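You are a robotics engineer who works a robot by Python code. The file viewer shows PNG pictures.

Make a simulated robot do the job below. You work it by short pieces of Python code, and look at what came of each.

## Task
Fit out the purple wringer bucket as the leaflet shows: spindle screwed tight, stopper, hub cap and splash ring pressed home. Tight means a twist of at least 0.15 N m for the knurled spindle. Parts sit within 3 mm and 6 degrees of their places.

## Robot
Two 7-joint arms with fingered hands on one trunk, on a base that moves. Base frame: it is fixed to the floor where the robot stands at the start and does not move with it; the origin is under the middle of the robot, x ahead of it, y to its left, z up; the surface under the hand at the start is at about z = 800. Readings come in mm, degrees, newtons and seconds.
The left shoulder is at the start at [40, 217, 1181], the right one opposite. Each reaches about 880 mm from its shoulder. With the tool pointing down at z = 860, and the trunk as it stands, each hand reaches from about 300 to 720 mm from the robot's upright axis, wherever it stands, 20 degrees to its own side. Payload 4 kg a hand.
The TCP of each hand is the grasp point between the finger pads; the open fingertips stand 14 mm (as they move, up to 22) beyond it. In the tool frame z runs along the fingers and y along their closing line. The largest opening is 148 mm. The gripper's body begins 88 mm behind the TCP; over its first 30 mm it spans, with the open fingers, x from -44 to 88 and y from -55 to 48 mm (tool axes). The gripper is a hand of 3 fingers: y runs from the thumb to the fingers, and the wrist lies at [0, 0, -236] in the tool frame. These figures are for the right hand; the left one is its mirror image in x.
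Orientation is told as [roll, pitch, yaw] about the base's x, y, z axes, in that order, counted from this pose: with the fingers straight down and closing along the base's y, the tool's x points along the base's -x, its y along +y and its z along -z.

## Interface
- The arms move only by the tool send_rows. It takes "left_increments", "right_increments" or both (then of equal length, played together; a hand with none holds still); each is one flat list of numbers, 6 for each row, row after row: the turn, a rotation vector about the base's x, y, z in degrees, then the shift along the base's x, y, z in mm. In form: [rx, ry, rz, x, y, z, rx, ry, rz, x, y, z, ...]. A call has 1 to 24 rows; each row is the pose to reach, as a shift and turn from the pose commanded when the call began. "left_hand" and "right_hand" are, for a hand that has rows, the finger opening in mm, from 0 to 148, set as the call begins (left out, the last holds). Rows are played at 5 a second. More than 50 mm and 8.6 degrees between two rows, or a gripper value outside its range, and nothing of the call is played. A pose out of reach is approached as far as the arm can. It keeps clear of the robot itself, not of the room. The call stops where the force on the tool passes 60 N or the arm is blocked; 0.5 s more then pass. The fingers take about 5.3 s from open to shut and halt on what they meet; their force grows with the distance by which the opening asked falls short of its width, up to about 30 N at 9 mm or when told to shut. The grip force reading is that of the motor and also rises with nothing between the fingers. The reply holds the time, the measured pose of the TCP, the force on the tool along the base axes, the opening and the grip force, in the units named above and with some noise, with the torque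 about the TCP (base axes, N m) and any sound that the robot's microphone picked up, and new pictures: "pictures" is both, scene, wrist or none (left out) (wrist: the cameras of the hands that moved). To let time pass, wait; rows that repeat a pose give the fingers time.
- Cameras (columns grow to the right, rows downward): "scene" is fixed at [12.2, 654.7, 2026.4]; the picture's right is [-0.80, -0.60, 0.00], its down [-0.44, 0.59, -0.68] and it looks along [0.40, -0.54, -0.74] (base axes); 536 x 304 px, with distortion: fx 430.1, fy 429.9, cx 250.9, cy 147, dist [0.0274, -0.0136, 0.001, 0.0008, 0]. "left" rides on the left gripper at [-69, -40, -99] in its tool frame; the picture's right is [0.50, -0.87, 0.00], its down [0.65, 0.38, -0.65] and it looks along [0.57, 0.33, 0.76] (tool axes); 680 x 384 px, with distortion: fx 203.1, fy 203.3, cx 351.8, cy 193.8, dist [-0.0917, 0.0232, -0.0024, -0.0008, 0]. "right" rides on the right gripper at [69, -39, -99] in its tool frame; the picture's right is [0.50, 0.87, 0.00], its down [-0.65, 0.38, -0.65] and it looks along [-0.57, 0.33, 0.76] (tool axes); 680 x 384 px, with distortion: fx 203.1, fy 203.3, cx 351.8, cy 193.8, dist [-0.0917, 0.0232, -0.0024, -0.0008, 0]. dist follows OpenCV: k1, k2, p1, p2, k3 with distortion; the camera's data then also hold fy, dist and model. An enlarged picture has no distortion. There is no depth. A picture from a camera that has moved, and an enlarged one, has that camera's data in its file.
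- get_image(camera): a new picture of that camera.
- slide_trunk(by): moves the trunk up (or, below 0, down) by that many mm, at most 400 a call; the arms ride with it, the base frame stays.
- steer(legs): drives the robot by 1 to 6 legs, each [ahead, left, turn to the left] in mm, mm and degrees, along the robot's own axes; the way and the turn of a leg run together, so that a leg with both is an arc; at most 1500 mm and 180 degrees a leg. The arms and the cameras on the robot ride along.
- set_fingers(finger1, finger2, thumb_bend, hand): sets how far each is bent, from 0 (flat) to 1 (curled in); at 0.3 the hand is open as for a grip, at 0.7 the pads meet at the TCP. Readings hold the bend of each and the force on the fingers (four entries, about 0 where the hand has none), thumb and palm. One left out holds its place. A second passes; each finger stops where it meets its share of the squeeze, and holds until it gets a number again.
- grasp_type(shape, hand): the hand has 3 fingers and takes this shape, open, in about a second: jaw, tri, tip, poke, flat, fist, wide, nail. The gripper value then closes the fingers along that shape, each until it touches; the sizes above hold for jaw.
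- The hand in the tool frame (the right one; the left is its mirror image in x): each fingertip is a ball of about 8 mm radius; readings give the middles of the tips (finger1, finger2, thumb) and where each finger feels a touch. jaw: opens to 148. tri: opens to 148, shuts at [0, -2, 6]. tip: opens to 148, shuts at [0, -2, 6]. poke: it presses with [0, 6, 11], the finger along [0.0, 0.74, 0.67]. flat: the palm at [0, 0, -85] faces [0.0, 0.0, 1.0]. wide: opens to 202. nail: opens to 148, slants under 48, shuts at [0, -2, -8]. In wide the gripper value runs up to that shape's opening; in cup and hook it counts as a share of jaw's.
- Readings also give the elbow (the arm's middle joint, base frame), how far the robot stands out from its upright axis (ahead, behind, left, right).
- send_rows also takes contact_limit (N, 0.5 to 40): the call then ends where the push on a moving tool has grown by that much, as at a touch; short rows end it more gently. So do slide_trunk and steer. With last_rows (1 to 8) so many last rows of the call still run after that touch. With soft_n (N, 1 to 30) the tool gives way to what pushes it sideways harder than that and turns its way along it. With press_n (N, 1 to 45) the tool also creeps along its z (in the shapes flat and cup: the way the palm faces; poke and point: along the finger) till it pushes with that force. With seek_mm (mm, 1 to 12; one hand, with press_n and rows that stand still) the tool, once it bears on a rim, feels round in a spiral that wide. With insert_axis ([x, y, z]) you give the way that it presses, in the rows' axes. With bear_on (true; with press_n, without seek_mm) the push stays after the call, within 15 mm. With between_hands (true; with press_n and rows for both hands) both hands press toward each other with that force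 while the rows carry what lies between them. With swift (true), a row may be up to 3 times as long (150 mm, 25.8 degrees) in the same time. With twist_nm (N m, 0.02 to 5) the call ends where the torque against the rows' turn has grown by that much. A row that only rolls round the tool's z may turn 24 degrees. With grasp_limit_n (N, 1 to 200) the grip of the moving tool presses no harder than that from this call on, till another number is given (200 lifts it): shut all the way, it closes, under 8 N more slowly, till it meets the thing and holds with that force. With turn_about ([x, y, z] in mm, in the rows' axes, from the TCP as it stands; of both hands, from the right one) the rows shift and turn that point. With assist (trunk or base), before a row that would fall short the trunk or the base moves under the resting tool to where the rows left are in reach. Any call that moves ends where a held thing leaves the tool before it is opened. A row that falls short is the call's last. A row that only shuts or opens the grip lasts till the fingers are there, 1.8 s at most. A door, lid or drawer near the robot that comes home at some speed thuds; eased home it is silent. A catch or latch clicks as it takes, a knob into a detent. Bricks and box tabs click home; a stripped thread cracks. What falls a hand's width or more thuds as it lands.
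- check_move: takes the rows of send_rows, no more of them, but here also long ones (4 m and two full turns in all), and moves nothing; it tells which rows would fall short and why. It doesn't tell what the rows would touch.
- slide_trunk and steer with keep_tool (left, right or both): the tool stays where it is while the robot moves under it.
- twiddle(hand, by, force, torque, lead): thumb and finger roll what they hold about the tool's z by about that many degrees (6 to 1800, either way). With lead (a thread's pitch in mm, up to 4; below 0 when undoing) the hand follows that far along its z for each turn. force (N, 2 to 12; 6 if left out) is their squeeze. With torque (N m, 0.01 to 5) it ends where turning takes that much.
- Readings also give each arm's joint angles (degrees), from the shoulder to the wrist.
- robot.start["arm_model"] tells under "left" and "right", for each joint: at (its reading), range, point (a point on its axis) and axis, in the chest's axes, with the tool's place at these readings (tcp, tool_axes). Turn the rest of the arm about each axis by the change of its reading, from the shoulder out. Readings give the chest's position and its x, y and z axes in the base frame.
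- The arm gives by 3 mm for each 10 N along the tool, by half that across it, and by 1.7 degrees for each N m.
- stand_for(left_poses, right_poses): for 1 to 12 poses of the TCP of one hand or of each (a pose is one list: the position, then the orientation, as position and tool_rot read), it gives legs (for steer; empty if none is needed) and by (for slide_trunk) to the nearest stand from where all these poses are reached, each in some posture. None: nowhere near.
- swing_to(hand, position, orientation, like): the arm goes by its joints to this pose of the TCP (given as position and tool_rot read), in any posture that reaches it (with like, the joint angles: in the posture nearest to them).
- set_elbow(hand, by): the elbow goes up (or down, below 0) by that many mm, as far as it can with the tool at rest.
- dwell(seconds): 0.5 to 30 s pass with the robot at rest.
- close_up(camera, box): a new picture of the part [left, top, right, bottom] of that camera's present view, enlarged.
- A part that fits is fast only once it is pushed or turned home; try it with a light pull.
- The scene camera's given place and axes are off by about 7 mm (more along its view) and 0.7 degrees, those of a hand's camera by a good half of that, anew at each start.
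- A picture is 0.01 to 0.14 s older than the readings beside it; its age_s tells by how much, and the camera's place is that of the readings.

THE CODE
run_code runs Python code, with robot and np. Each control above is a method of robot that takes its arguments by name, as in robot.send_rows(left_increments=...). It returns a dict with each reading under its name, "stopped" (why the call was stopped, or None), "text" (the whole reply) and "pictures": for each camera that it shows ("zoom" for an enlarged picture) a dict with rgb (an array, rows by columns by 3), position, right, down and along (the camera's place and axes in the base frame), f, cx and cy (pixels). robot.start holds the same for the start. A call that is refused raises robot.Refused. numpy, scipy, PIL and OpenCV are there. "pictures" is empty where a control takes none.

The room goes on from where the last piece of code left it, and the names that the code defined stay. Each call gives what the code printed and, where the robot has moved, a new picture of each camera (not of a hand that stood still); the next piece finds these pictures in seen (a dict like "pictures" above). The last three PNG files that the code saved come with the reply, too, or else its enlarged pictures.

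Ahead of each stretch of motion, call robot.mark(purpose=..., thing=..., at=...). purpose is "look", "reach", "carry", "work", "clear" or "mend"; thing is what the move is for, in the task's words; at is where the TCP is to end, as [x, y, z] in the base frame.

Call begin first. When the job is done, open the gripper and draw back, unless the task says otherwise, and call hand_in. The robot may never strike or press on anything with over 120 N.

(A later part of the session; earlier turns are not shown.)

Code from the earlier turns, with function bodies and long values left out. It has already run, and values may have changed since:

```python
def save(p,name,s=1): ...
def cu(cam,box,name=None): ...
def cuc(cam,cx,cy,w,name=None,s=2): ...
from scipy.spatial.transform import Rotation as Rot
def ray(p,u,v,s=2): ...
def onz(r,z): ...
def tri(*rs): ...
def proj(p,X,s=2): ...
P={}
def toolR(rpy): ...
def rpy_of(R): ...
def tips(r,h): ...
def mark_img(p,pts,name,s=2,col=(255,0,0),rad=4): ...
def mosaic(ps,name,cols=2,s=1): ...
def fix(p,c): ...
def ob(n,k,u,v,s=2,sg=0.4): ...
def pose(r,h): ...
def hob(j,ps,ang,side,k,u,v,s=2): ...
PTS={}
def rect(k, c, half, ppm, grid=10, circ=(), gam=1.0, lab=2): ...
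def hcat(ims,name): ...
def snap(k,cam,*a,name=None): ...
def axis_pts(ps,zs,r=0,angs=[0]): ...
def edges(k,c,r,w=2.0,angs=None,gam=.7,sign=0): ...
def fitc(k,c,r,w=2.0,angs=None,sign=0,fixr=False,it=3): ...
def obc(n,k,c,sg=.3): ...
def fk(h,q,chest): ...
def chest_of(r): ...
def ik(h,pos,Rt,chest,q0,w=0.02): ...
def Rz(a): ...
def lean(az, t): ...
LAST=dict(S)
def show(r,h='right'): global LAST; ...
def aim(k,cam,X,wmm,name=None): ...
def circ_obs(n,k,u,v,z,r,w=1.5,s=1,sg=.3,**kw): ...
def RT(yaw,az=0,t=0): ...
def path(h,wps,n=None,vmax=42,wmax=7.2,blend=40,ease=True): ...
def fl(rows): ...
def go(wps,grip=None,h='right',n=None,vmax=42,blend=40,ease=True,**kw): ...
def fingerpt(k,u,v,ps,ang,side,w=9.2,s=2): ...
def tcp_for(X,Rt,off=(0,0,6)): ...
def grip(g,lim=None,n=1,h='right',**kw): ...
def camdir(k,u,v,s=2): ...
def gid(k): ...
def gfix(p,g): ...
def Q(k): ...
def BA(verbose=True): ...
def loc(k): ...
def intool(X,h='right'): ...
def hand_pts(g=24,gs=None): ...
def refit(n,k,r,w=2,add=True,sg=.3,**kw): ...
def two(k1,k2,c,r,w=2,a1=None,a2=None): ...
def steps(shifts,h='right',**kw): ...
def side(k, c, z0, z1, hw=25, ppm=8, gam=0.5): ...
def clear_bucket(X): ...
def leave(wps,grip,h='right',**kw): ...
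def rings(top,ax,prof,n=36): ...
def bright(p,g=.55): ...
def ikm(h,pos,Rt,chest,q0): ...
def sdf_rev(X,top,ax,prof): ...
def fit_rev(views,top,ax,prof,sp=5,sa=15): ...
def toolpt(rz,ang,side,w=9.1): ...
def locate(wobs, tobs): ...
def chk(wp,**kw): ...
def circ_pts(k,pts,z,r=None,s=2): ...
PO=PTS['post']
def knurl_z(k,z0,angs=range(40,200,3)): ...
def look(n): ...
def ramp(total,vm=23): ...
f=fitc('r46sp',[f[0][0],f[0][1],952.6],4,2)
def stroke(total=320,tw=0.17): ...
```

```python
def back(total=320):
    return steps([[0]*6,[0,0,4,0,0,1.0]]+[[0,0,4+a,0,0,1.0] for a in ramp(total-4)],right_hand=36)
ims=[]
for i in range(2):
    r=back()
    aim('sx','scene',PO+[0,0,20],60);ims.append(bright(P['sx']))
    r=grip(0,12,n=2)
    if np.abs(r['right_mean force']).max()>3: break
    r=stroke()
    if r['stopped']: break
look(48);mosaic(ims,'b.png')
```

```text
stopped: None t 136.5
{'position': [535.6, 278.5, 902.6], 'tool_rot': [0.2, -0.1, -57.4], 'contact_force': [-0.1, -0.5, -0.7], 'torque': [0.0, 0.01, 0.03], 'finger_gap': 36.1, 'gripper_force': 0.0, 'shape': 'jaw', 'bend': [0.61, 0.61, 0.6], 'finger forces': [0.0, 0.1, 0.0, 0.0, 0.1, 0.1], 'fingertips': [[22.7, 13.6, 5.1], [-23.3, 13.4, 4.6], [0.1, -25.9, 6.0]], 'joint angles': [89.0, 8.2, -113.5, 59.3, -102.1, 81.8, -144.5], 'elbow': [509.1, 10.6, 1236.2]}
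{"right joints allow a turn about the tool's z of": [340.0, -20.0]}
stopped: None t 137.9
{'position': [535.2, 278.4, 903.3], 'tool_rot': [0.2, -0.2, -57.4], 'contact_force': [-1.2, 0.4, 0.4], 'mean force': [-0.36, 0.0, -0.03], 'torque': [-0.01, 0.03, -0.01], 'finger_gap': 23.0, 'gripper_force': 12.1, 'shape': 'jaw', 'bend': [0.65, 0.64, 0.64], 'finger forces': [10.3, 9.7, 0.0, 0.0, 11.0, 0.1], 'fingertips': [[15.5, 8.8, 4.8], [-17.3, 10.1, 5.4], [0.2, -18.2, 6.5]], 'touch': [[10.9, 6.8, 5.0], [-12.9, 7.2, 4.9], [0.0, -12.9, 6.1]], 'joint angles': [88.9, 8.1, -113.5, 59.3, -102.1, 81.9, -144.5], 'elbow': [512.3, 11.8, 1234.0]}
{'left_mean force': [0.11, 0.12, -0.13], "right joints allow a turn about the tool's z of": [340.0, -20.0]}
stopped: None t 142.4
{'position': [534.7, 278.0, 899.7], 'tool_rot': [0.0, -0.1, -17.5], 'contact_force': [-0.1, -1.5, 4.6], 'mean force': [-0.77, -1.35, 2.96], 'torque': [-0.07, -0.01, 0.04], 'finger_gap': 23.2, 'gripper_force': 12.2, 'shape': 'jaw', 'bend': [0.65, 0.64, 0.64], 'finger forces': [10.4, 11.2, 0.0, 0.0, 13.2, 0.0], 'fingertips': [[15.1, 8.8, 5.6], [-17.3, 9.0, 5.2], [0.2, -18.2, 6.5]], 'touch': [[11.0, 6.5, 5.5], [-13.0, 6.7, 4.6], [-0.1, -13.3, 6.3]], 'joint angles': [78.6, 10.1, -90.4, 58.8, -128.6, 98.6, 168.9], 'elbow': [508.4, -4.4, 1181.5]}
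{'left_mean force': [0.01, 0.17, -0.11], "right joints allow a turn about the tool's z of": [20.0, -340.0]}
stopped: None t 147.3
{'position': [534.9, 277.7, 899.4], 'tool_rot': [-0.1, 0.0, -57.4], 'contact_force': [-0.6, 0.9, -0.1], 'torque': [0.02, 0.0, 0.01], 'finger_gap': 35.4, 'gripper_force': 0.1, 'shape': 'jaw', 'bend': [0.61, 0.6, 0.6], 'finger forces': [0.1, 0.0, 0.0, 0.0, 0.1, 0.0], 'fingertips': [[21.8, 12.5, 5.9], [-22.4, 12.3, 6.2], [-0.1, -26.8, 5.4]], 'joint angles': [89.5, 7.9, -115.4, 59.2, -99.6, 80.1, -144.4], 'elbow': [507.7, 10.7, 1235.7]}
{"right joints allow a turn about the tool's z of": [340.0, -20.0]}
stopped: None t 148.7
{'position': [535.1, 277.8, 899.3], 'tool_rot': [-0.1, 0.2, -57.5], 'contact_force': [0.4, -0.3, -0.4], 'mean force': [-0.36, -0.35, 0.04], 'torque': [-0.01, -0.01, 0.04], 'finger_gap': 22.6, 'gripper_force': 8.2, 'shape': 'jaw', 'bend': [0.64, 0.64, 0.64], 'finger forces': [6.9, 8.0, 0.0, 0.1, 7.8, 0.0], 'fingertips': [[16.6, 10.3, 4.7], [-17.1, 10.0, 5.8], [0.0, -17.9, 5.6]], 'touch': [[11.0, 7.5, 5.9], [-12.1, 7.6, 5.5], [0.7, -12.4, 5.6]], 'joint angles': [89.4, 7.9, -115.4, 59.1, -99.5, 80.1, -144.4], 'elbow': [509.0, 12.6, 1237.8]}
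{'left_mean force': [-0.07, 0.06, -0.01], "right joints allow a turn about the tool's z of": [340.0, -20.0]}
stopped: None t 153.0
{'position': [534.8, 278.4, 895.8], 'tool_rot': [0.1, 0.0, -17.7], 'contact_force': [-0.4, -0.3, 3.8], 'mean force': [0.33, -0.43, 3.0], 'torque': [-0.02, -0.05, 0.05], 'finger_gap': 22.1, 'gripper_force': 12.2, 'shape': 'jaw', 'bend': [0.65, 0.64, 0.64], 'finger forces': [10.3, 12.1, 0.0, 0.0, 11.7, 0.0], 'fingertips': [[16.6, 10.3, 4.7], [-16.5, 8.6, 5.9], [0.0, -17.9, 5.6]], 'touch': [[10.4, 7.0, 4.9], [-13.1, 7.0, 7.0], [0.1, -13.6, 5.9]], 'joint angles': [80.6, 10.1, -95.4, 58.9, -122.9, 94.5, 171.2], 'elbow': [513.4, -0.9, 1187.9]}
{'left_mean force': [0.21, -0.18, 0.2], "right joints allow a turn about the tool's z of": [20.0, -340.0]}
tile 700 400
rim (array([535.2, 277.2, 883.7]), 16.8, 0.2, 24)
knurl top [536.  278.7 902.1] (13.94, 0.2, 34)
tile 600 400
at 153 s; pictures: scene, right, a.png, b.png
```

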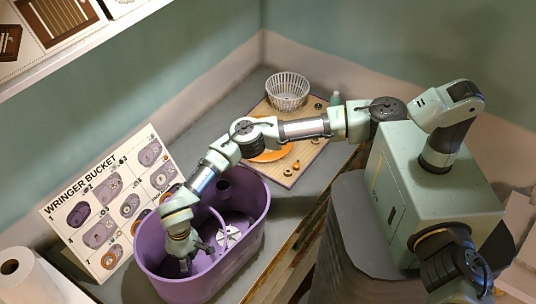

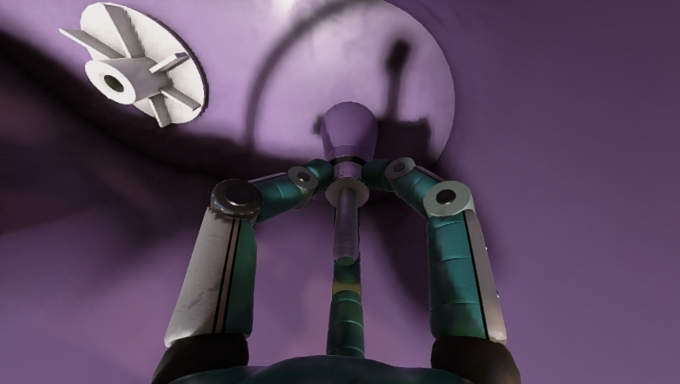

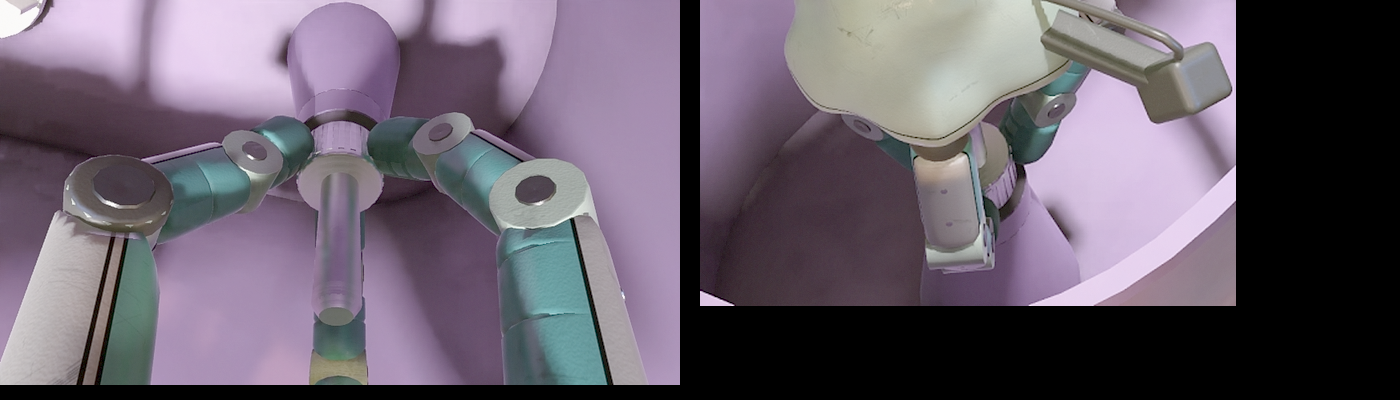

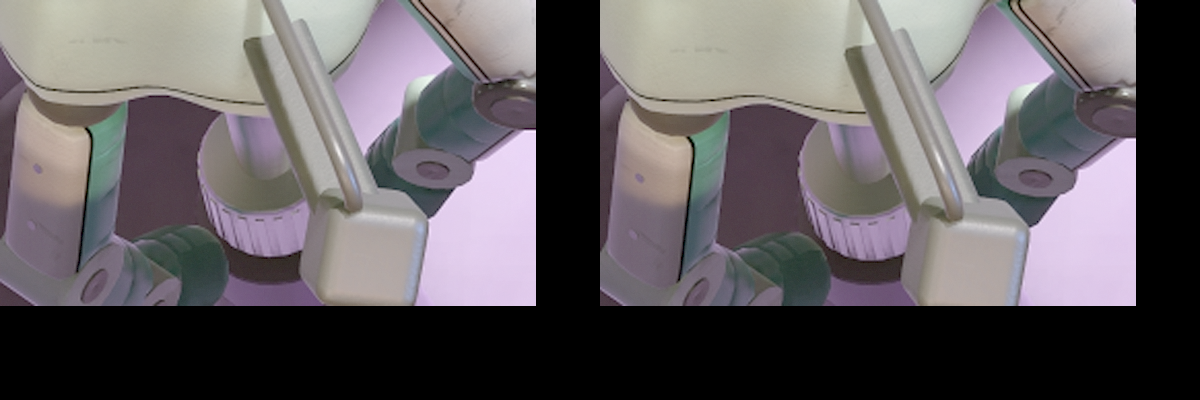

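```python
def back(total=320,dz=2.3):
    return steps([[0]*6,[0,0,4,0,0,dz]]+[[0,0,4+a,0,0,dz] for a in ramp(total-4)],right_hand=36)
ims=[]
for i in range(2):
    r=back(330 if i==0 else 320,4.5 if i==0 else 2.3)
    aim('sx','scene',PO+[0,0,8],60);ims.append(bright(P['sx']));aim('rx','right',PO+[0,0,5],45);ims.append(bright(P['rx']))
    r=grip(0,12,n=2)
    if np.abs(r['right_mean force']).max()>3: break
    r=stroke()
    if r['stopped'] or r['right_torque'][2]>.12: break
look(49);mosaic(ims,'b.png')
```

```text
stopped: None t 158.2
{'position': [536.7, 277.5, 902.2], 'tool_rot': [0.1, 0.0, -47.3], 'contact_force': [0.3, 0.8, 0.8], 'torque': [0.03, 0.0, 0.0], 'finger_gap': 34.9, 'gripper_force': 0.0, 'shape': 'jaw', 'bend': [0.61, 0.6, 0.61], 'finger forces': [0.1, 0.0, 0.0, 0.0, 0.0, 0.1], 'fingertips': [[22.0, 12.9, 5.9], [-21.8, 12.4, 6.1], [-0.2, -26.1, 5.8]], 'joint angles': [90.4, 7.5, -117.1, 59.4, -97.7, 79.0, -154.0], 'elbow': [508.2, 17.1, 1238.9]}
{"right joints allow a turn about the tool's z of": [330.0, -10.0]}
stopped: None t 159.6
{'position': [535.3, 277.9, 900.0], 'tool_rot': [0.0, -0.1, -47.5], 'contact_force': [0.8, 0.3, -0.5], 'mean force': [0.43, -0.3, 0.14], 'torque': [0.02, -0.01, 0.01], 'finger_gap': 22.3, 'gripper_force': 8.9, 'shape': 'jaw', 'bend': [0.64, 0.64, 0.64], 'finger forces': [7.8, 8.8, 0.0, 0.0, 7.8, 0.0], 'fingertips': [[15.5, 9.5, 6.1], [-17.2, 9.6, 5.6], [-0.1, -19.3, 6.3]], 'touch': [[10.8, 6.0, 5.8], [-11.9, 5.8, 5.8], [-0.1, -12.9, 5.6]], 'joint angles': [90.4, 7.5, -117.2, 59.4, -97.7, 79.0, -154.0], 'elbow': [506.5, 13.7, 1237.3]}
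{'left_mean force': [0.0, -0.1, 0.08], "right joints allow a turn about the tool's z of": [330.0, -10.0]}
stopped: stopped in row 12 (right hand): the torque grew by the amount asked; the commanded pose is now the measured one t 162.7
{'position': [535.8, 275.3, 900.2], 'tool_rot': [0.4, 0.0, 127.0], 'contact_force': [2.2, -4.0, 1.1], 'torque': [0.0, -0.02, 0.1], 'finger_gap': 21.7, 'gripper_force': 12.0, 'shape': 'jaw', 'bend': [0.66, 0.64, 0.64], 'finger forces': [7.3, 14.2, 0.1, 0.1, 14.5, 0.2], 'fingertips': [[11.9, 11.9, 5.1], [-15.7, 11.5, 5.8], [-0.2, -20.1, 6.5]], 'touch': [[6.8, 8.3, 5.3], [-12.1, 8.5, 6.4], [-0.8, -14.8, 5.7]], 'joint angles': [87.2, 8.8, -110.1, 59.0, -105.7, 84.3, 30.0], 'elbow': [511.6, 9.0, 1221.3]}
{"right joints allow a turn about the tool's z of": [150.0, -200.0], 'stopped in row 12 (right hand)': 'the torque grew by the amount asked; the commanded pose is now the measured one'}
tile 700 400
rim (array([535.8, 278.9, 883.7]), 16.8, 0.12, 24)
knurl top [536.8 279.8 898.9] (11.48, 0.46, 46)
tile 700 400
at 163 s; pictures: scene, right, a.png, b.png
```

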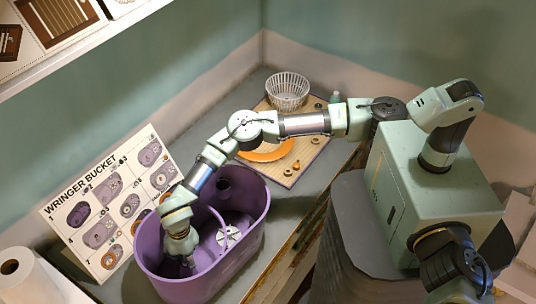

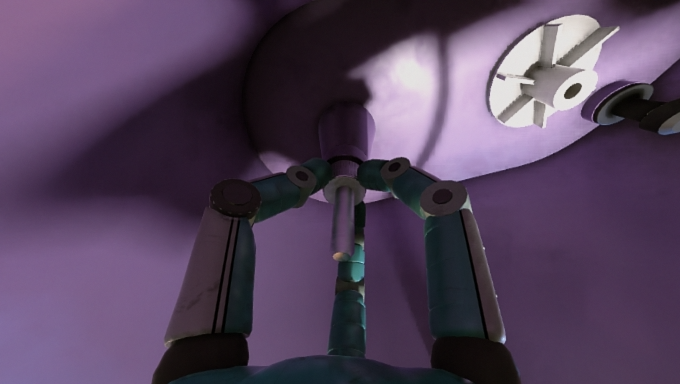

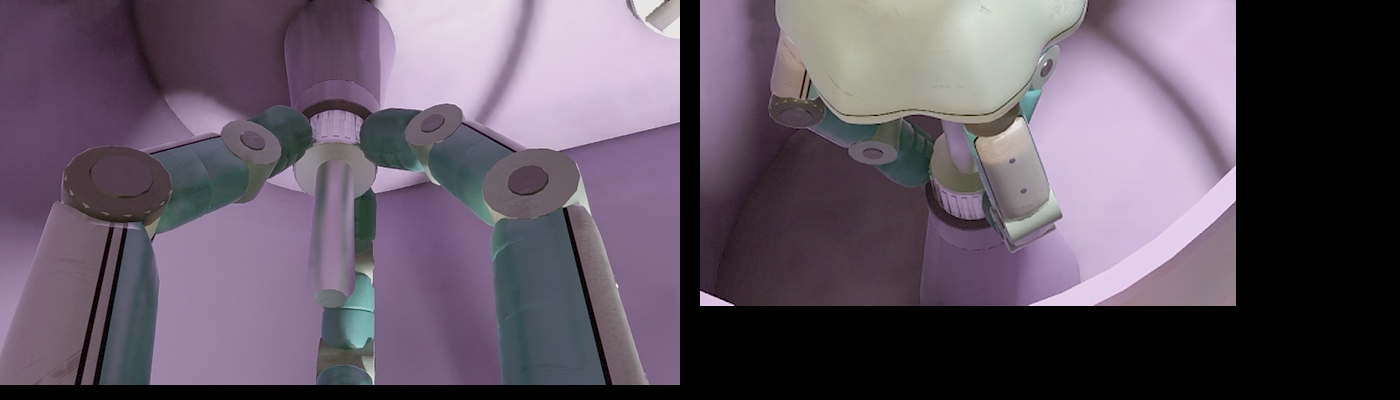

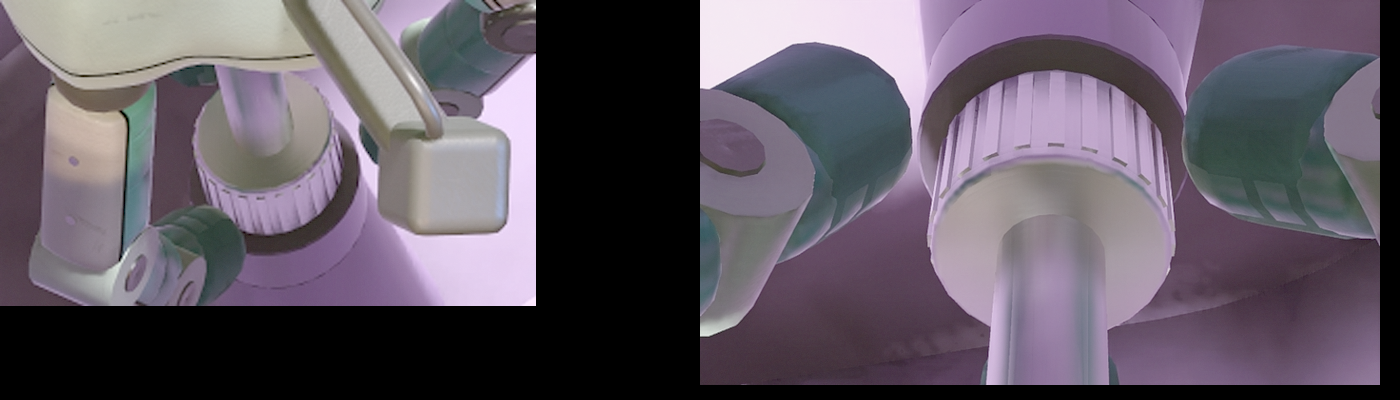

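```python
r=grip(36)
aim('r50sp','right',PO+[0,0,5],45);aim('s50po','scene',PO+[0,0,8],60)
f=fitc('r50sp',[PO[0],PO[1],900],13.4,2.5);print(f,intool(f[0]));print(fitc('r50sp',[f[0][0],f[0][1],PO[2]],16.8,1.5,range(290,385,2),fixr=True))
mosaic([bright(P['r50sp']),bright(P['s50po'])],'a.png')
```

```text
stopped: None t 164.2
{'position': [536.9, 277.1, 899.9], 'tool_rot': [0.2, 0.0, 127.1], 'contact_force': [-1.0, 0.1, 0.6], 'mean force': [-0.46, -1.3, 1.4], 'torque': [-0.02, -0.04, -0.01], 'finger_gap': 34.7, 'gripper_force': 0.1, 'shape': 'jaw', 'bend': [0.61, 0.6, 0.61], 'finger forces': [0.0, 0.1, 0.1, 0.1, 0.0, 0.1], 'fingertips': [[20.7, 14.8, 4.0], [-21.9, 11.8, 6.1], [-0.3, -27.2, 7.7]], 'joint angles': [87.2, 9.0, -110.1, 59.3, -105.8, 84.0, 30.3], 'elbow': [512.9, 5.1, 1221.2]}
{'left_mean force': [-0.04, -0.24, -0.2], "right joints allow a turn about the tool's z of": [150.0, -200.0]}
(array([537.2, 277.5, 900. ]), 13.87, 0.17, 82) [-0.2 -0.5 -0.1]
(array([537.2, 277.3, 883.7]), 16.8, 0.15, 48)
tile 700 400
at 164 s; pictures: scene, right, a.png
```

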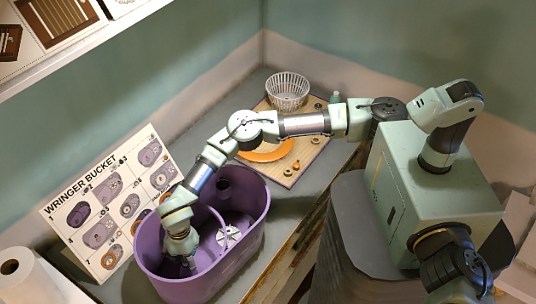

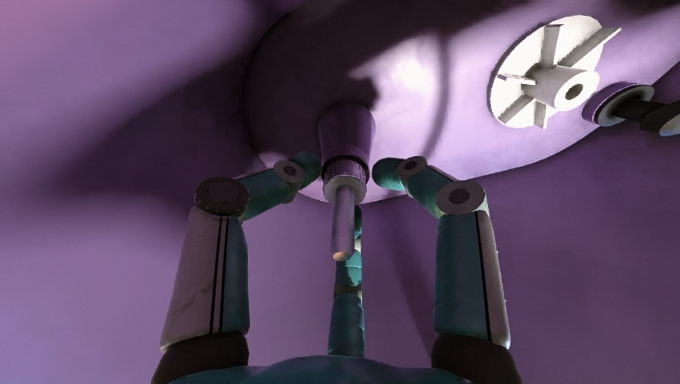

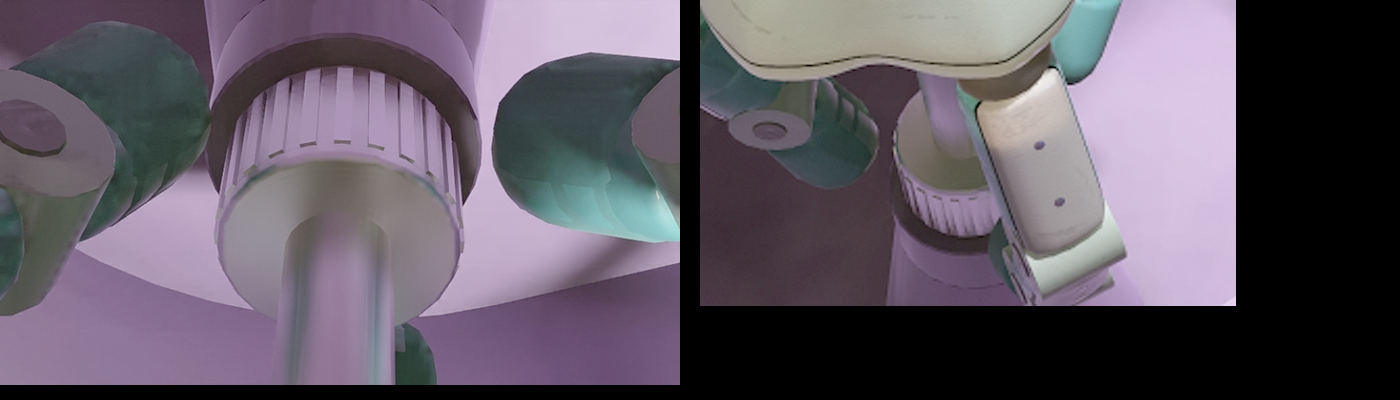

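```python
r=steps([[0,0,-1.5]]*8,right_hand=0,grasp_limit_n=24)
r=steps([[0,0,-3*i,0,0,0] for i in range(1,21)],twist_nm=0.24)
aim('r51sp','right',PO+[0,0,5],45);aim('s51po','scene',PO+[0,0,8],60)
mosaic([bright(P['r51sp']),bright(P['s51po'])],'a.png')
```

```text
stopped: None t 165.9
{'position': [536.0, 277.9, 895.7], 'tool_rot': [0.2, 0.0, 127.3], 'contact_force': [1.3, 1.2, -0.1], 'mean force': [1.24, 0.83, 0.32], 'torque': [0.03, -0.04, 0.03], 'finger_gap': 22.7, 'gripper_force': 23.9, 'shape': 'jaw', 'bend': [0.64, 0.65, 0.64], 'finger forces': [20.2, 20.7, 0.0, 0.0, 23.1, 0.0], 'fingertips': [[16.7, 8.3, 4.8], [-15.0, 7.7, 5.0], [-0.3, -17.9, 4.6]], 'touch': [[11.9, 6.6, 4.2], [-11.6, 7.8, 5.3], [-0.6, -13.2, 5.2]], 'joint angles': [87.0, 8.5, -110.1, 58.5, -105.8, 83.9, 30.0], 'elbow': [509.7, 6.9, 1223.1]}
{'left_mean force': [-0.09, 0.11, 0.15], "right joints allow a turn about the tool's z of": [150.0, -200.0]}
stopped: stopped in row 6 (right hand): the torque grew by the amount asked; the commanded pose is now the measured one t 168.0
{'position': [535.4, 279.5, 897.6], 'tool_rot': [0.2, 0.1, 113.0], 'contact_force': [1.6, 1.6, 0.6], 'torque': [0.02, -0.02, 0.24], 'finger_gap': 22.3, 'gripper_force': 23.8, 'shape': 'jaw', 'bend': [0.64, 0.66, 0.64], 'finger forces': [23.6, 19.8, 0.0, 0.0, 24.5, 0.0], 'fingertips': [[17.8, 6.2, 5.1], [-13.0, 10.5, 5.2], [-0.3, -17.9, 4.6]], 'touch': [[14.1, 4.1, 5.0], [-8.7, 8.0, 4.6], [0.2, -13.6, 4.6]], 'joint angles': [86.6, 8.4, -109.4, 58.2, -106.7, 84.6, 43.9], 'elbow': [508.1, 8.6, 1221.5]}
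{"right joints allow a turn about the tool's z of": [130.0, -210.0], 'stopped in row 6 (right hand)': 'the torque grew by the amount asked; the commanded pose is now the measured one'}
tile 700 400
at 168 s; pictures: scene, right, a.png
```

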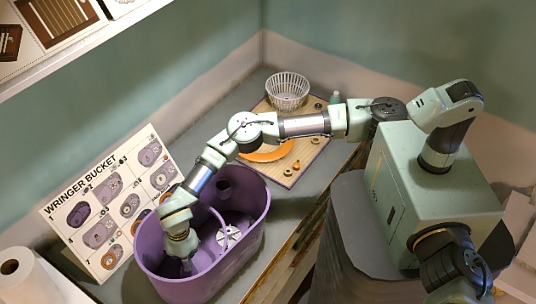

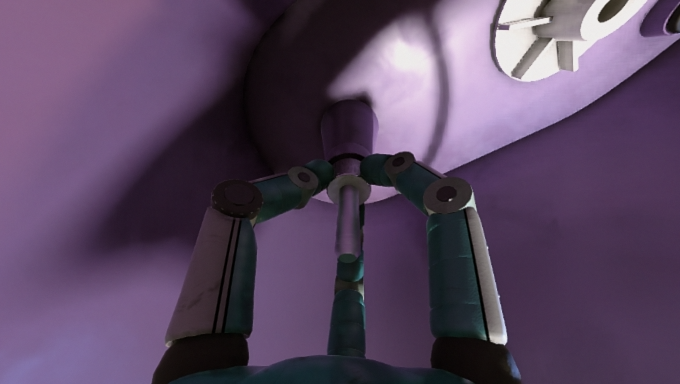

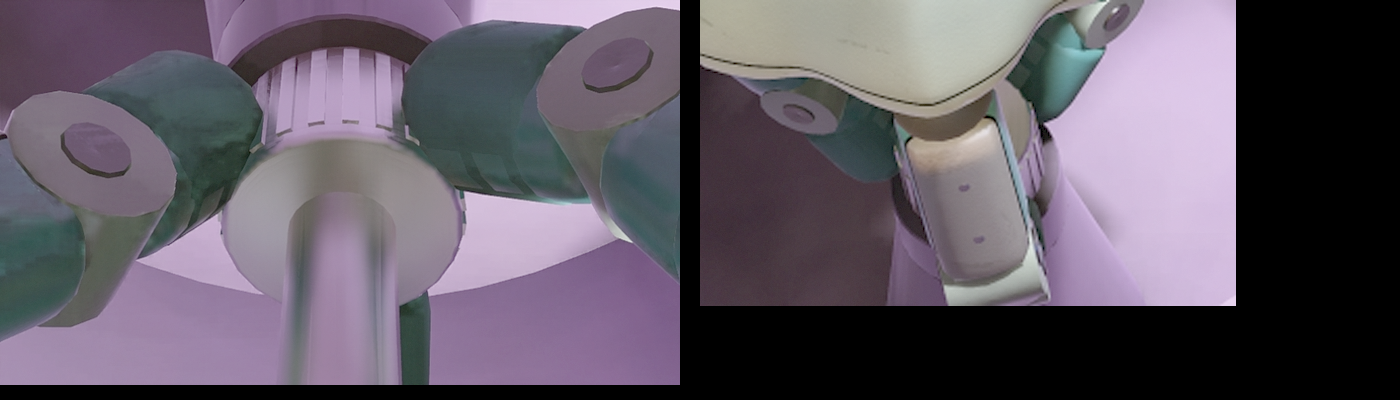

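```python
robot.mark(purpose='clear',thing='spindle',at=[536,278,1060])
p_,R_=pose(LAST,'right')
r=leave([([535.7,278.4,965],R_),([536,275,1062],R_)],42,vmax=30)
aim('r52po','right',PO+[0,0,30],80);aim('s52po','scene',PO+[0,0,30],80)
mosaic([bright(P['r52po'],.7),bright(P['s52po'],.7)],'a.png')
snap('s52bas','scene',300,98,110)
BH=PTS['basket hub'];BT=PTS['bottle top'];BE=PTS['bearing']
hcat([side('r6be',BE,790,835,22,8,.7),side('r22be',BE,790,835,22,8,.7),side('s4be',BE,790,835,22,8,.7),side('r9be',BE,790,835,22,8,.7)],'b.png')
for z in (895,900,905): print(fitc('s_bas',onz(ray(Q('s_bas'),545,224),z),88,4))
print(fitc('s_bas',[BH[0],BH[1],806],66,4,range(70,170,2)))
hcat([side('s_bot',BT,780,935,25,4,.8),side('r6f',BT,780,935,25,4,.8),side('s_bas',BH,760,935,100,4,.8)],'c.png')
```

```text
stopped: None t 171.2
{'position': [536.2, 275.1, 1061.6], 'tool_rot': [0.3, 0.1, 112.5], 'contact_force': [0.6, 0.2, -0.7], 'torque': [0.03, 0.01, 0.02], 'finger_gap': 42.6, 'gripper_force': 0.2, 'shape': 'jaw', 'bend': [0.59, 0.59, 0.59], 'finger forces': [0.0, 0.1, 0.0, 0.0, 0.0, 0.1], 'fingertips': [[24.3, 13.8, 5.5], [-25.0, 15.9, 5.6], [0.4, -28.9, 5.9]], 'joint angles': [103.4, 10.9, -108.1, 63.8, -101.4, 98.9, 38.8], 'elbow': [513.7, -5.2, 1328.4]}
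{"right joints allow a turn about the tool's z of": [140.0, -210.0]}
tile 700 400
r6be elev 38.6
r22be elev 21.8
s4be elev 41.3
r9be elev 61.7
(array([ 737.2, -563.7,  895. ]), 89.32, 0.33, 80)
(array([ 732.9, -558.8,  900. ]), 88.95, 0.34, 79)
(array([ 729.9, -553.4,  905. ]), 88.57, 0.33, 78)
(array([ 731.8, -555.2,  806. ]), 63.78, 0.23, 34)
s_bot elev 40.6
r6f elev 37.9
s_bas elev 40.3
at 171 s; pictures: scene, right, a.png, b.png, c.png
```

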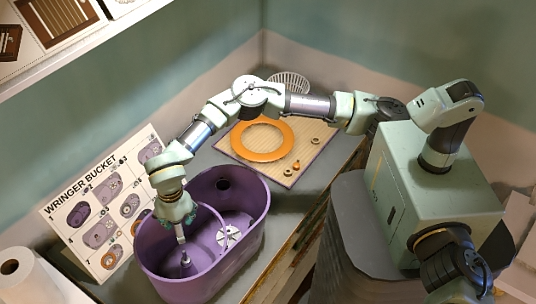

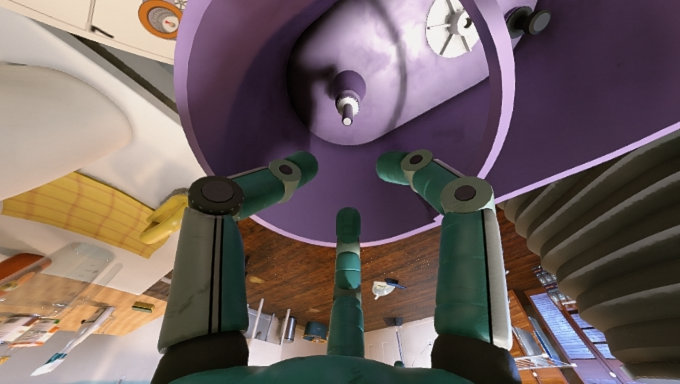

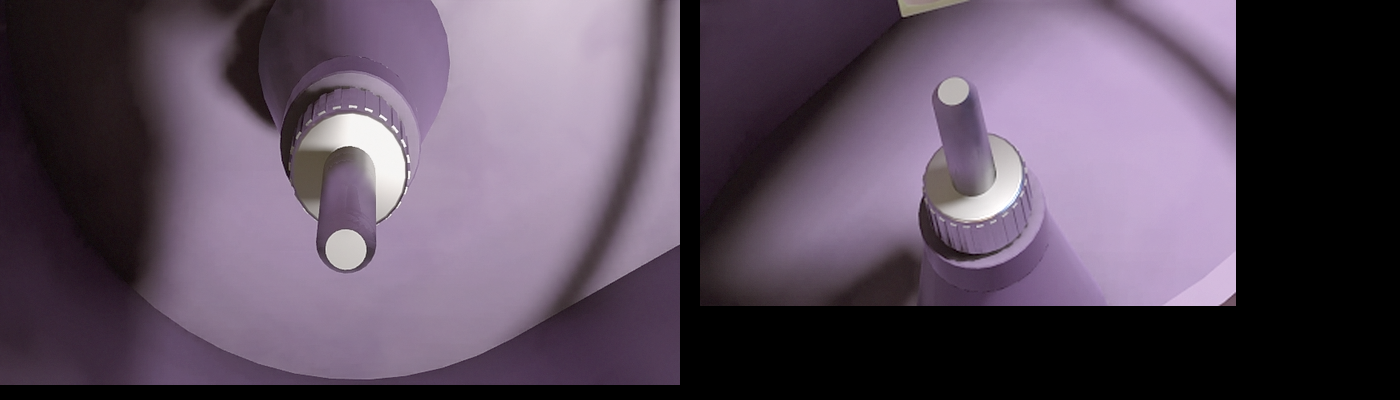

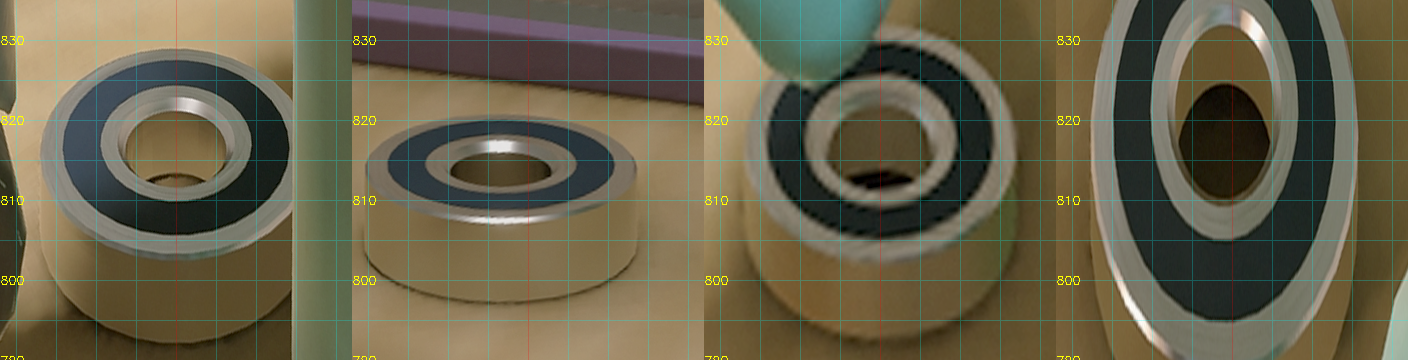

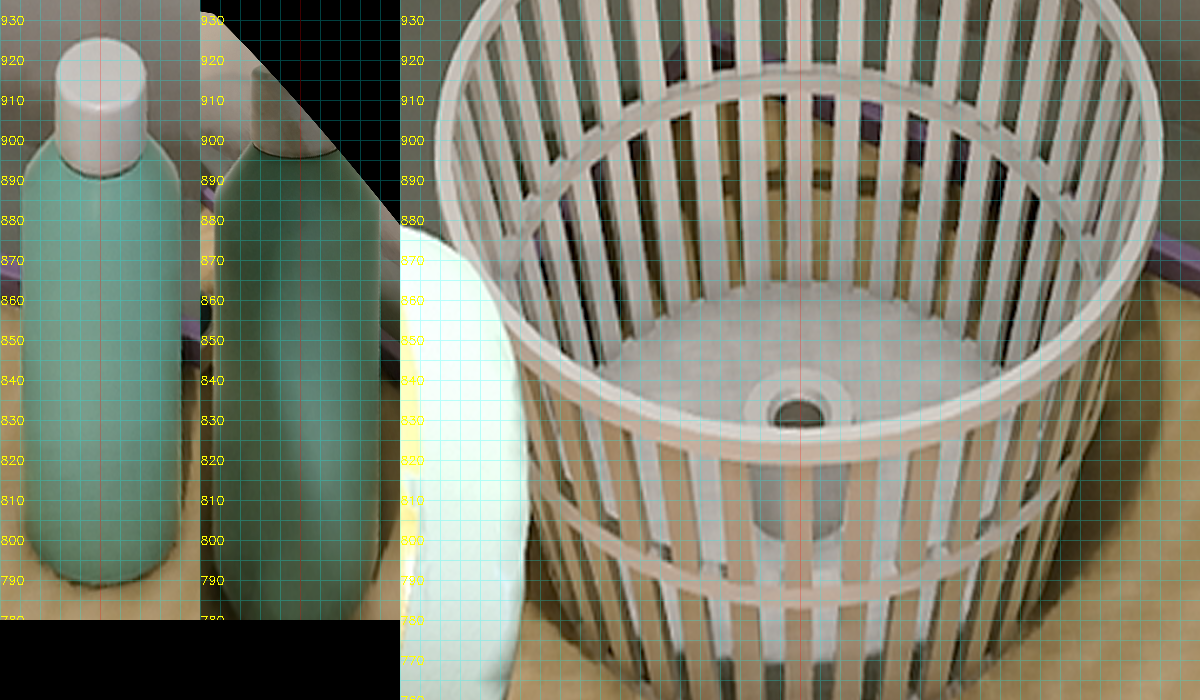

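```python
SPT,e=tri(ray(Q('r52po'),345.5,250,1),ray(Q('s52po'),253,91,1));print(SPT,e,onz(ray(Q('s52po'),253,91,1),945.3))
BOT=[(0,10.3),(1,11.3),(16,11.3),(18,12),(29,20),(111,20)];BAS=[(0,91),(5,91),(98,65)]
BT=np.array([540.8,-616.1,916]);BH=np.array([731,-554.6,831.3]);BE=np.array([607.2,-610,816.2]);ez=np.array([0,0,1.])
def clear_tray(X): return np.array([sdf_rev(X,BT,ez,BOT).min(),sdf_rev(X,np.r_[BH[:2],903],ez,BAS).min(),X[:,1].min()+730])
for yaw in range(-20,260,10):
    c=np.min([clear_tray(hand_pts(44)@RT(yaw).T+[BE[0],BE[1],z]) for z in (819,830,845,860,875)],0);print(yaw,c)
```

```text
[535.9 277.2 945. ] [0.8 0.8] [536.2 277.9 945.3]
-20 [ -5.6 -13.9  54.6]
-10 [ -2.4 -14.   51.9]
0 [  8.5 -13.9  50.8]
10 [ -1.1 -13.9  50. ]
20 [-10.6  -9.3  39.3]
30 [-18.1  -2.4  31. ]
40 [-18.3   2.   25.4]
50 [-11.    2.   22.7]
60 [-1.6  2.  23. ]
70 [ 5.8  1.4 22.7]
80 [ 6.1 -5.5 25.4]
90 [  7.3 -12.7  31. ]
100 [  7.4 -14.1  39.3]
110 [  6.2 -16.8  50. ]
120 [  5.9 -16.5  53.8]
130 [ -1.1 -13.9  54.8]
140 [-10.6 -11.4  57.4]
150 [-18.1  -4.   60. ]
160 [-18.3   2.   60. ]
170 [-11.   2.  60.]
180 [-1.6  2.  60. ]
190 [ 8.  2. 60.]
200 [ 9.2 -3.8 60. ]
210 [  6.2 -10.5  60. ]
220 [  5.9 -13.9  57.4]
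230 [  5.8 -14.   54.8]
240 [  5.8 -13.9  53.8]
250 [ -1.5 -13.9  54.8]
at 171 s; pictures: none, as the robot has not moved
```

```python
Re=RT(190)
wp=[([545,0,1075],None),([600,-300,1040],None),([BE[0],BE[1]+10,985],Re),([BE[0],BE[1],915],Re)]
robot.mark(purpose='reach',thing='bearing',at=[float(BE[0]),float(BE[1]),820])
rows=path('right',wp,blend=60);p_,R_=pose(LAST,'right')
print(np.array([clear_tray(hand_pts(44)@(Rot.from_rotvec(x[:3],degrees=True).as_matrix()@R_).T+p_+x[3:]) for x in rows[-7:]]).T)
if chk(wp,blend=60):
    r=go(wp,blend=60,grip=45)
    aim('r53be','right',BE,60,'a.png');aim('s53be','scene',BE+[0,0,60],190,'b.png')
    print(fitc('r53be',BE,14.2,2,sign=1),fitc('s53be',BE,14.2,1.5,sign=1))
```

```text
[[164.9 127.   94.7  73.1  43.9  24.8  20.4]
 [110.8  98.3  90.1  81.5  51.7  25.7  16.1]
 [221.4 178.8 136.5  94.1  66.5  62.   60. ]]
24 3.8 43.1 every row is in reach
stopped: None t 176.6
{'position': [608.2, -613.1, 915.6], 'tool_rot': [-0.2, -0.4, -169.8], 'contact_force': [-0.7, -0.2, 0.7], 'torque': [0.01, -0.01, 0.03], 'finger_gap': 45.2, 'gripper_force': 0.1, 'shape': 'jaw', 'bend': [0.58, 0.58, 0.58], 'finger forces': [0.0, 0.0, 0.0, 0.0, 0.0, 0.0], 'fingertips': [[26.1, 14.2, 5.9], [-26.4, 15.0, 6.3], [-0.4, -30.7, 6.0]], 'joint angles': [111.5, 120.4, -110.7, 70.2, -131.2, 102.5, -137.8], 'elbow': [331.9, -561.3, 1185.2]}
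{"right joints allow a turn about the tool's z of": [320.0, -40.0]}
(array([ 607.6, -610.4,  816.2]), 15.33, 0.27, 68) (array([ 607.4, -610.6,  816.2]), 14.25, 0.04, 78)
at 177 s; pictures: scene, right, a.png, b.png
```

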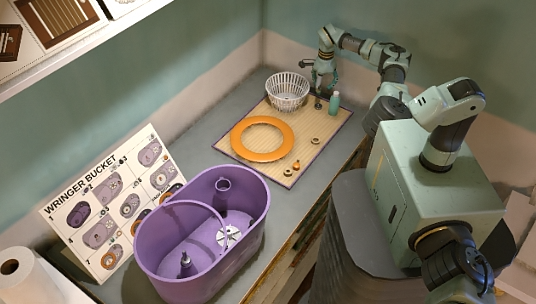

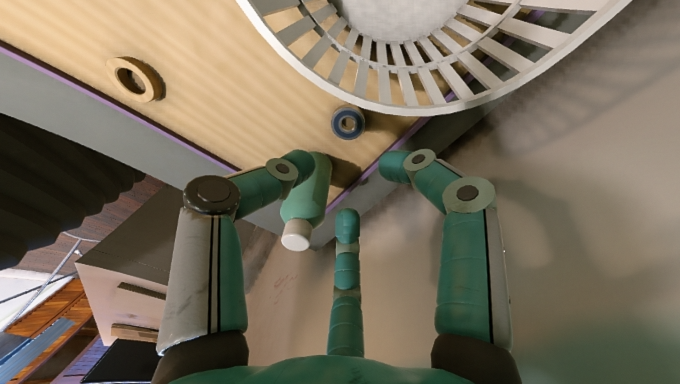

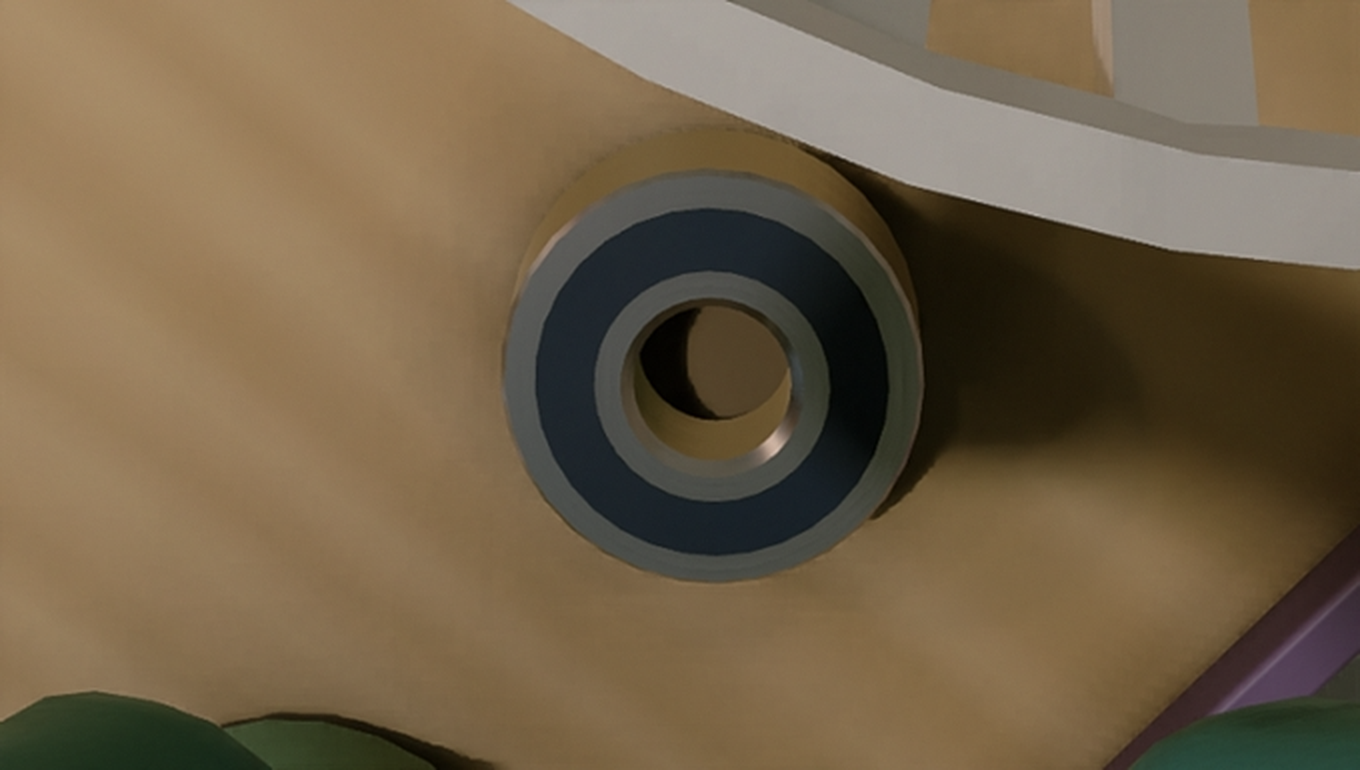

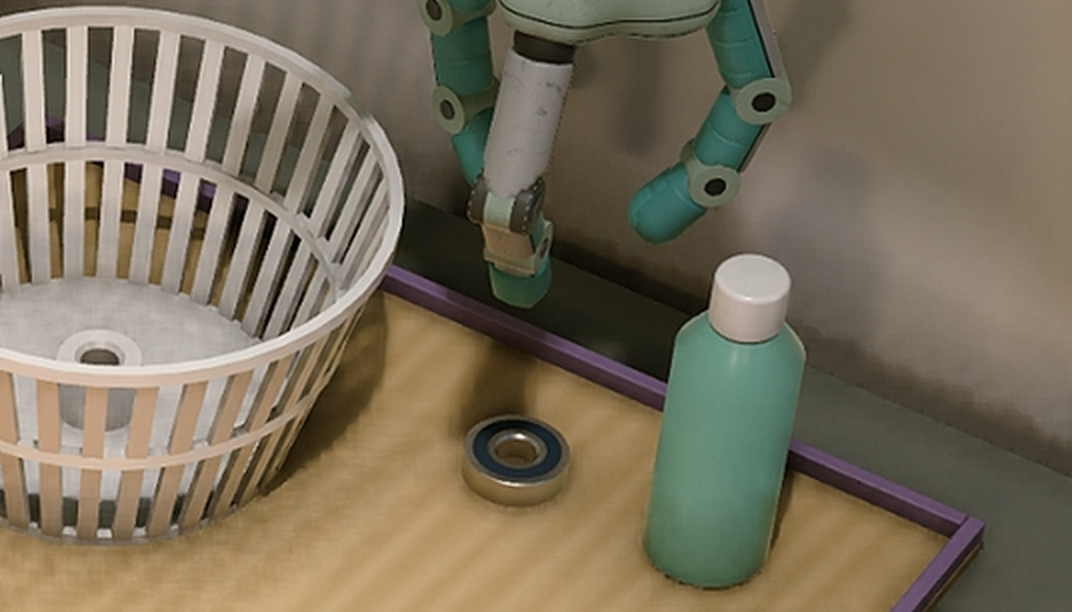

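```python
print(onz(ray(Q('r53be'),712,386),816.2))
print(fitc('r53be',onz(ray(Q('r53be'),712,386),816.2),14.2,1,sign=1))
print(BE)
save(P['r53be'],'a.png') if False else None
```

```text
[ 609.3 -611.4  816.2]
(array([ 609. , -611.6,  816.2]), 14.29, 0.03, 90)
[ 607.2 -610.   816.2]
at 177 s; pictures: none, as the robot has not moved
```

```python
for z in (850,835,820):
    X=np.array([608.3,-611.2,z])+hand_pts(45)@Re.T
    print(z,clear_tray(X))
robot.mark(purpose='reach',thing='bearing',at=[608.5,-611.3,820])
r=go([((608.5,-611.3,838),Re)],contact_limit=4,vmax=10)
aim('r54be','right',(609,-611.6,816),90,'a.png')
print(fitc('r54be',(609,-611.6,816.2),14.2,2,sign=1))
c=two('r53be','r54be',(609,-611.6,816.2),14.2,1.5)
```

```text
850 [ 9.8  3.1 58.8]
835 [ 9.7  6.  58.8]
820 [ 9.7  3.  58.8]
stopped: None t 181.0
{'position': [606.8, -608.3, 836.7], 'tool_rot': [0.0, 0.1, -169.8], 'contact_force': [0.0, -0.2, 0.4], 'torque': [0.01, -0.01, 0.0], 'finger_gap': 45.2, 'gripper_force': 0.0, 'shape': 'jaw', 'bend': [0.58, 0.58, 0.58], 'finger forces': [0.1, 0.0, 0.0, 0.0, 0.0, 0.0], 'fingertips': [[26.1, 14.2, 5.9], [-26.4, 15.0, 6.3], [-0.4, -30.7, 6.0]], 'joint angles': [125.1, 122.2, -125.7, 65.0, -132.2, 93.2, -136.0], 'elbow': [340.6, -542.1, 1137.4]}
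{"right joints allow a turn about the tool's z of": [320.0, -40.0]}
(array([ 608.5, -609.9,  816.2]), 14.35, 0.22, 74)
[ 607.6 -611.9  813.2] [0.6 0.6] (14.5, 0.03, 90) (14.61, 0.1, 58) tool [ 0.1  3.7 23.5]
at 181 s; pictures: scene, right, a.png
```

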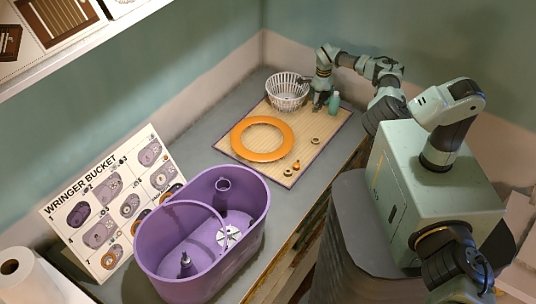

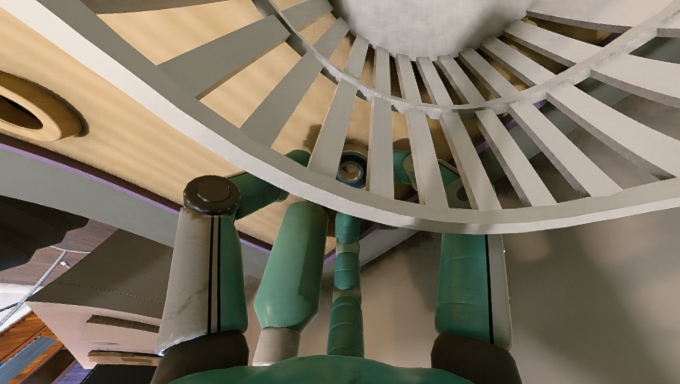

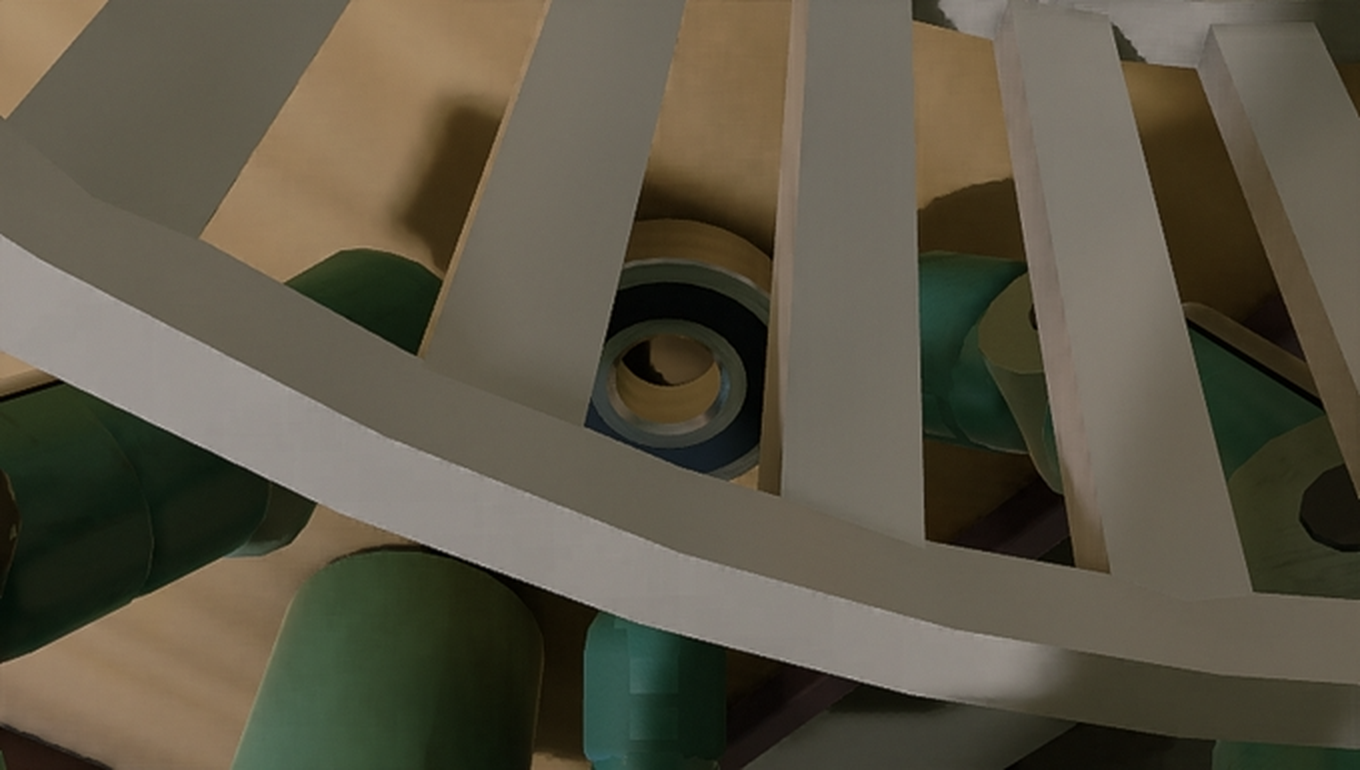

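```python
r=steps([[1.0,-1.2,-5],[1.4,-1.9,-9],[1.4,-1.9,-12],[1.4,-1.9,-14],[1.4,-1.9,-15.5],[1.4,-1.9,-16.5],[1.4,-1.9,-17.5],[1.4,-1.9,-18.5]],contact_limit=1.5)
aim('r55be','right',(608.5,-610,816),90,'a.png')
aim('s55','scene',(660,-590,850),250,'b.png')
print(r['text'])
```

```text
stopped: stopped in row 7 (right hand): the force on the tool changed by as much as was asked; the commanded pose now lies on the row's line, as far along as the tool got t 183.0
{'position': [608.4, -610.1, 820.3], 'tool_rot': [0.0, 0.1, -169.8], 'contact_force': [0.0, 0.8, 1.1], 'torque': [0.05, 0.0, -0.01], 'finger_gap': 45.3, 'gripper_force': 0.0, 'shape': 'jaw', 'bend': [0.58, 0.58, 0.58], 'finger forces': [0.1, 0.2, 0.0, 0.1, 0.1, 0.0], 'fingertips': [[26.1, 14.2, 5.9], [-26.4, 15.0, 6.3], [-0.4, -30.7, 6.0]], 'joint angles': [128.0, 122.0, -129.2, 62.0, -131.3, 90.8, -136.4], 'elbow': [344.2, -538.0, 1130.9]}
{"right joints allow a turn about the tool's z of": [320.0, -40.0], 'stopped in row 7 (right hand)': "the force on the tool changed by as much as was asked; the commanded pose now lies on the row's line, as far along as the tool got"}
clock: 183.0
left_position: [128.9, 449.9, 1111.6]
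left_tool_rot: [0.0, 0.0, 69.7]
left_contact_force: [0.2, -0.5, 0.8]
left_torque: [0.01, 0.01, -0.03]
left_finger_gap: 147.9
left_gripper_force: 0.1
left_shape: jaw
left_bend: [0.3, 0.3, 0.3]
left_finger forces: [0.0, 0.1, 0.0, 0.0, 0.0, 0.1]
left_fingertips: [[-70.5, 40.5, 6.6], [71.1, 40.8, 5.7], [-0.4, -81.6, 6.3]]
left_joint angles: [117.4, 63.6, -107.1, 114.0, -113.0, 112.5, -50.4]
left_elbow: [-153.3, 455.2, 1331.8]
right_position: [608.4, -610.1, 820.3]
right_tool_rot: [0.0, 0.1, -169.8]
right_contact_force: [0.0, 0.8, 1.1]
right_torque: [0.05, 0.0, -0.01]
right_finger_gap: 45.3
right_gripper_force: 0.0
right_shape: jaw
right_bend: [0.58, 0.58, 0.58]
right_finger forces: [0.1, 0.2, 0.0, 0.1, 0.1, 0.0]
right_fingertips: [[26.1, 14.2, 5.9], [-26.4, 15.0, 6.3], [-0.4, -30.7, 6.0]]
right_joint angles: [128.0, 122.0, -129.2, 62.0, -131.3, 90.8, -136.4]
right_elbow: [344.2, -538.0, 1130.9]
right joints allow a turn about the tool's z of: [320.0, -40.0]
trunk travel left (down, up): [-423.0, 83.0]
robot x, y, heading: [46.5, -83.0, 42.2]
stands out: [527.0, 276.0, 603.0, 833.0]
chest position: [49.4, -81.7, 1252.6]
chest axes: [[0.7409, 0.6716, -0.0019], [-0.6716, 0.7409, 0.001], [0.0021, 0.0006, 1.0]]
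stopped in row 7 (right hand): the force on the tool changed by as much as was asked; the commanded pose now lies on the row's line, as far along as the tool got
at 183 s; pictures: scene, right, a.png, b.png
```

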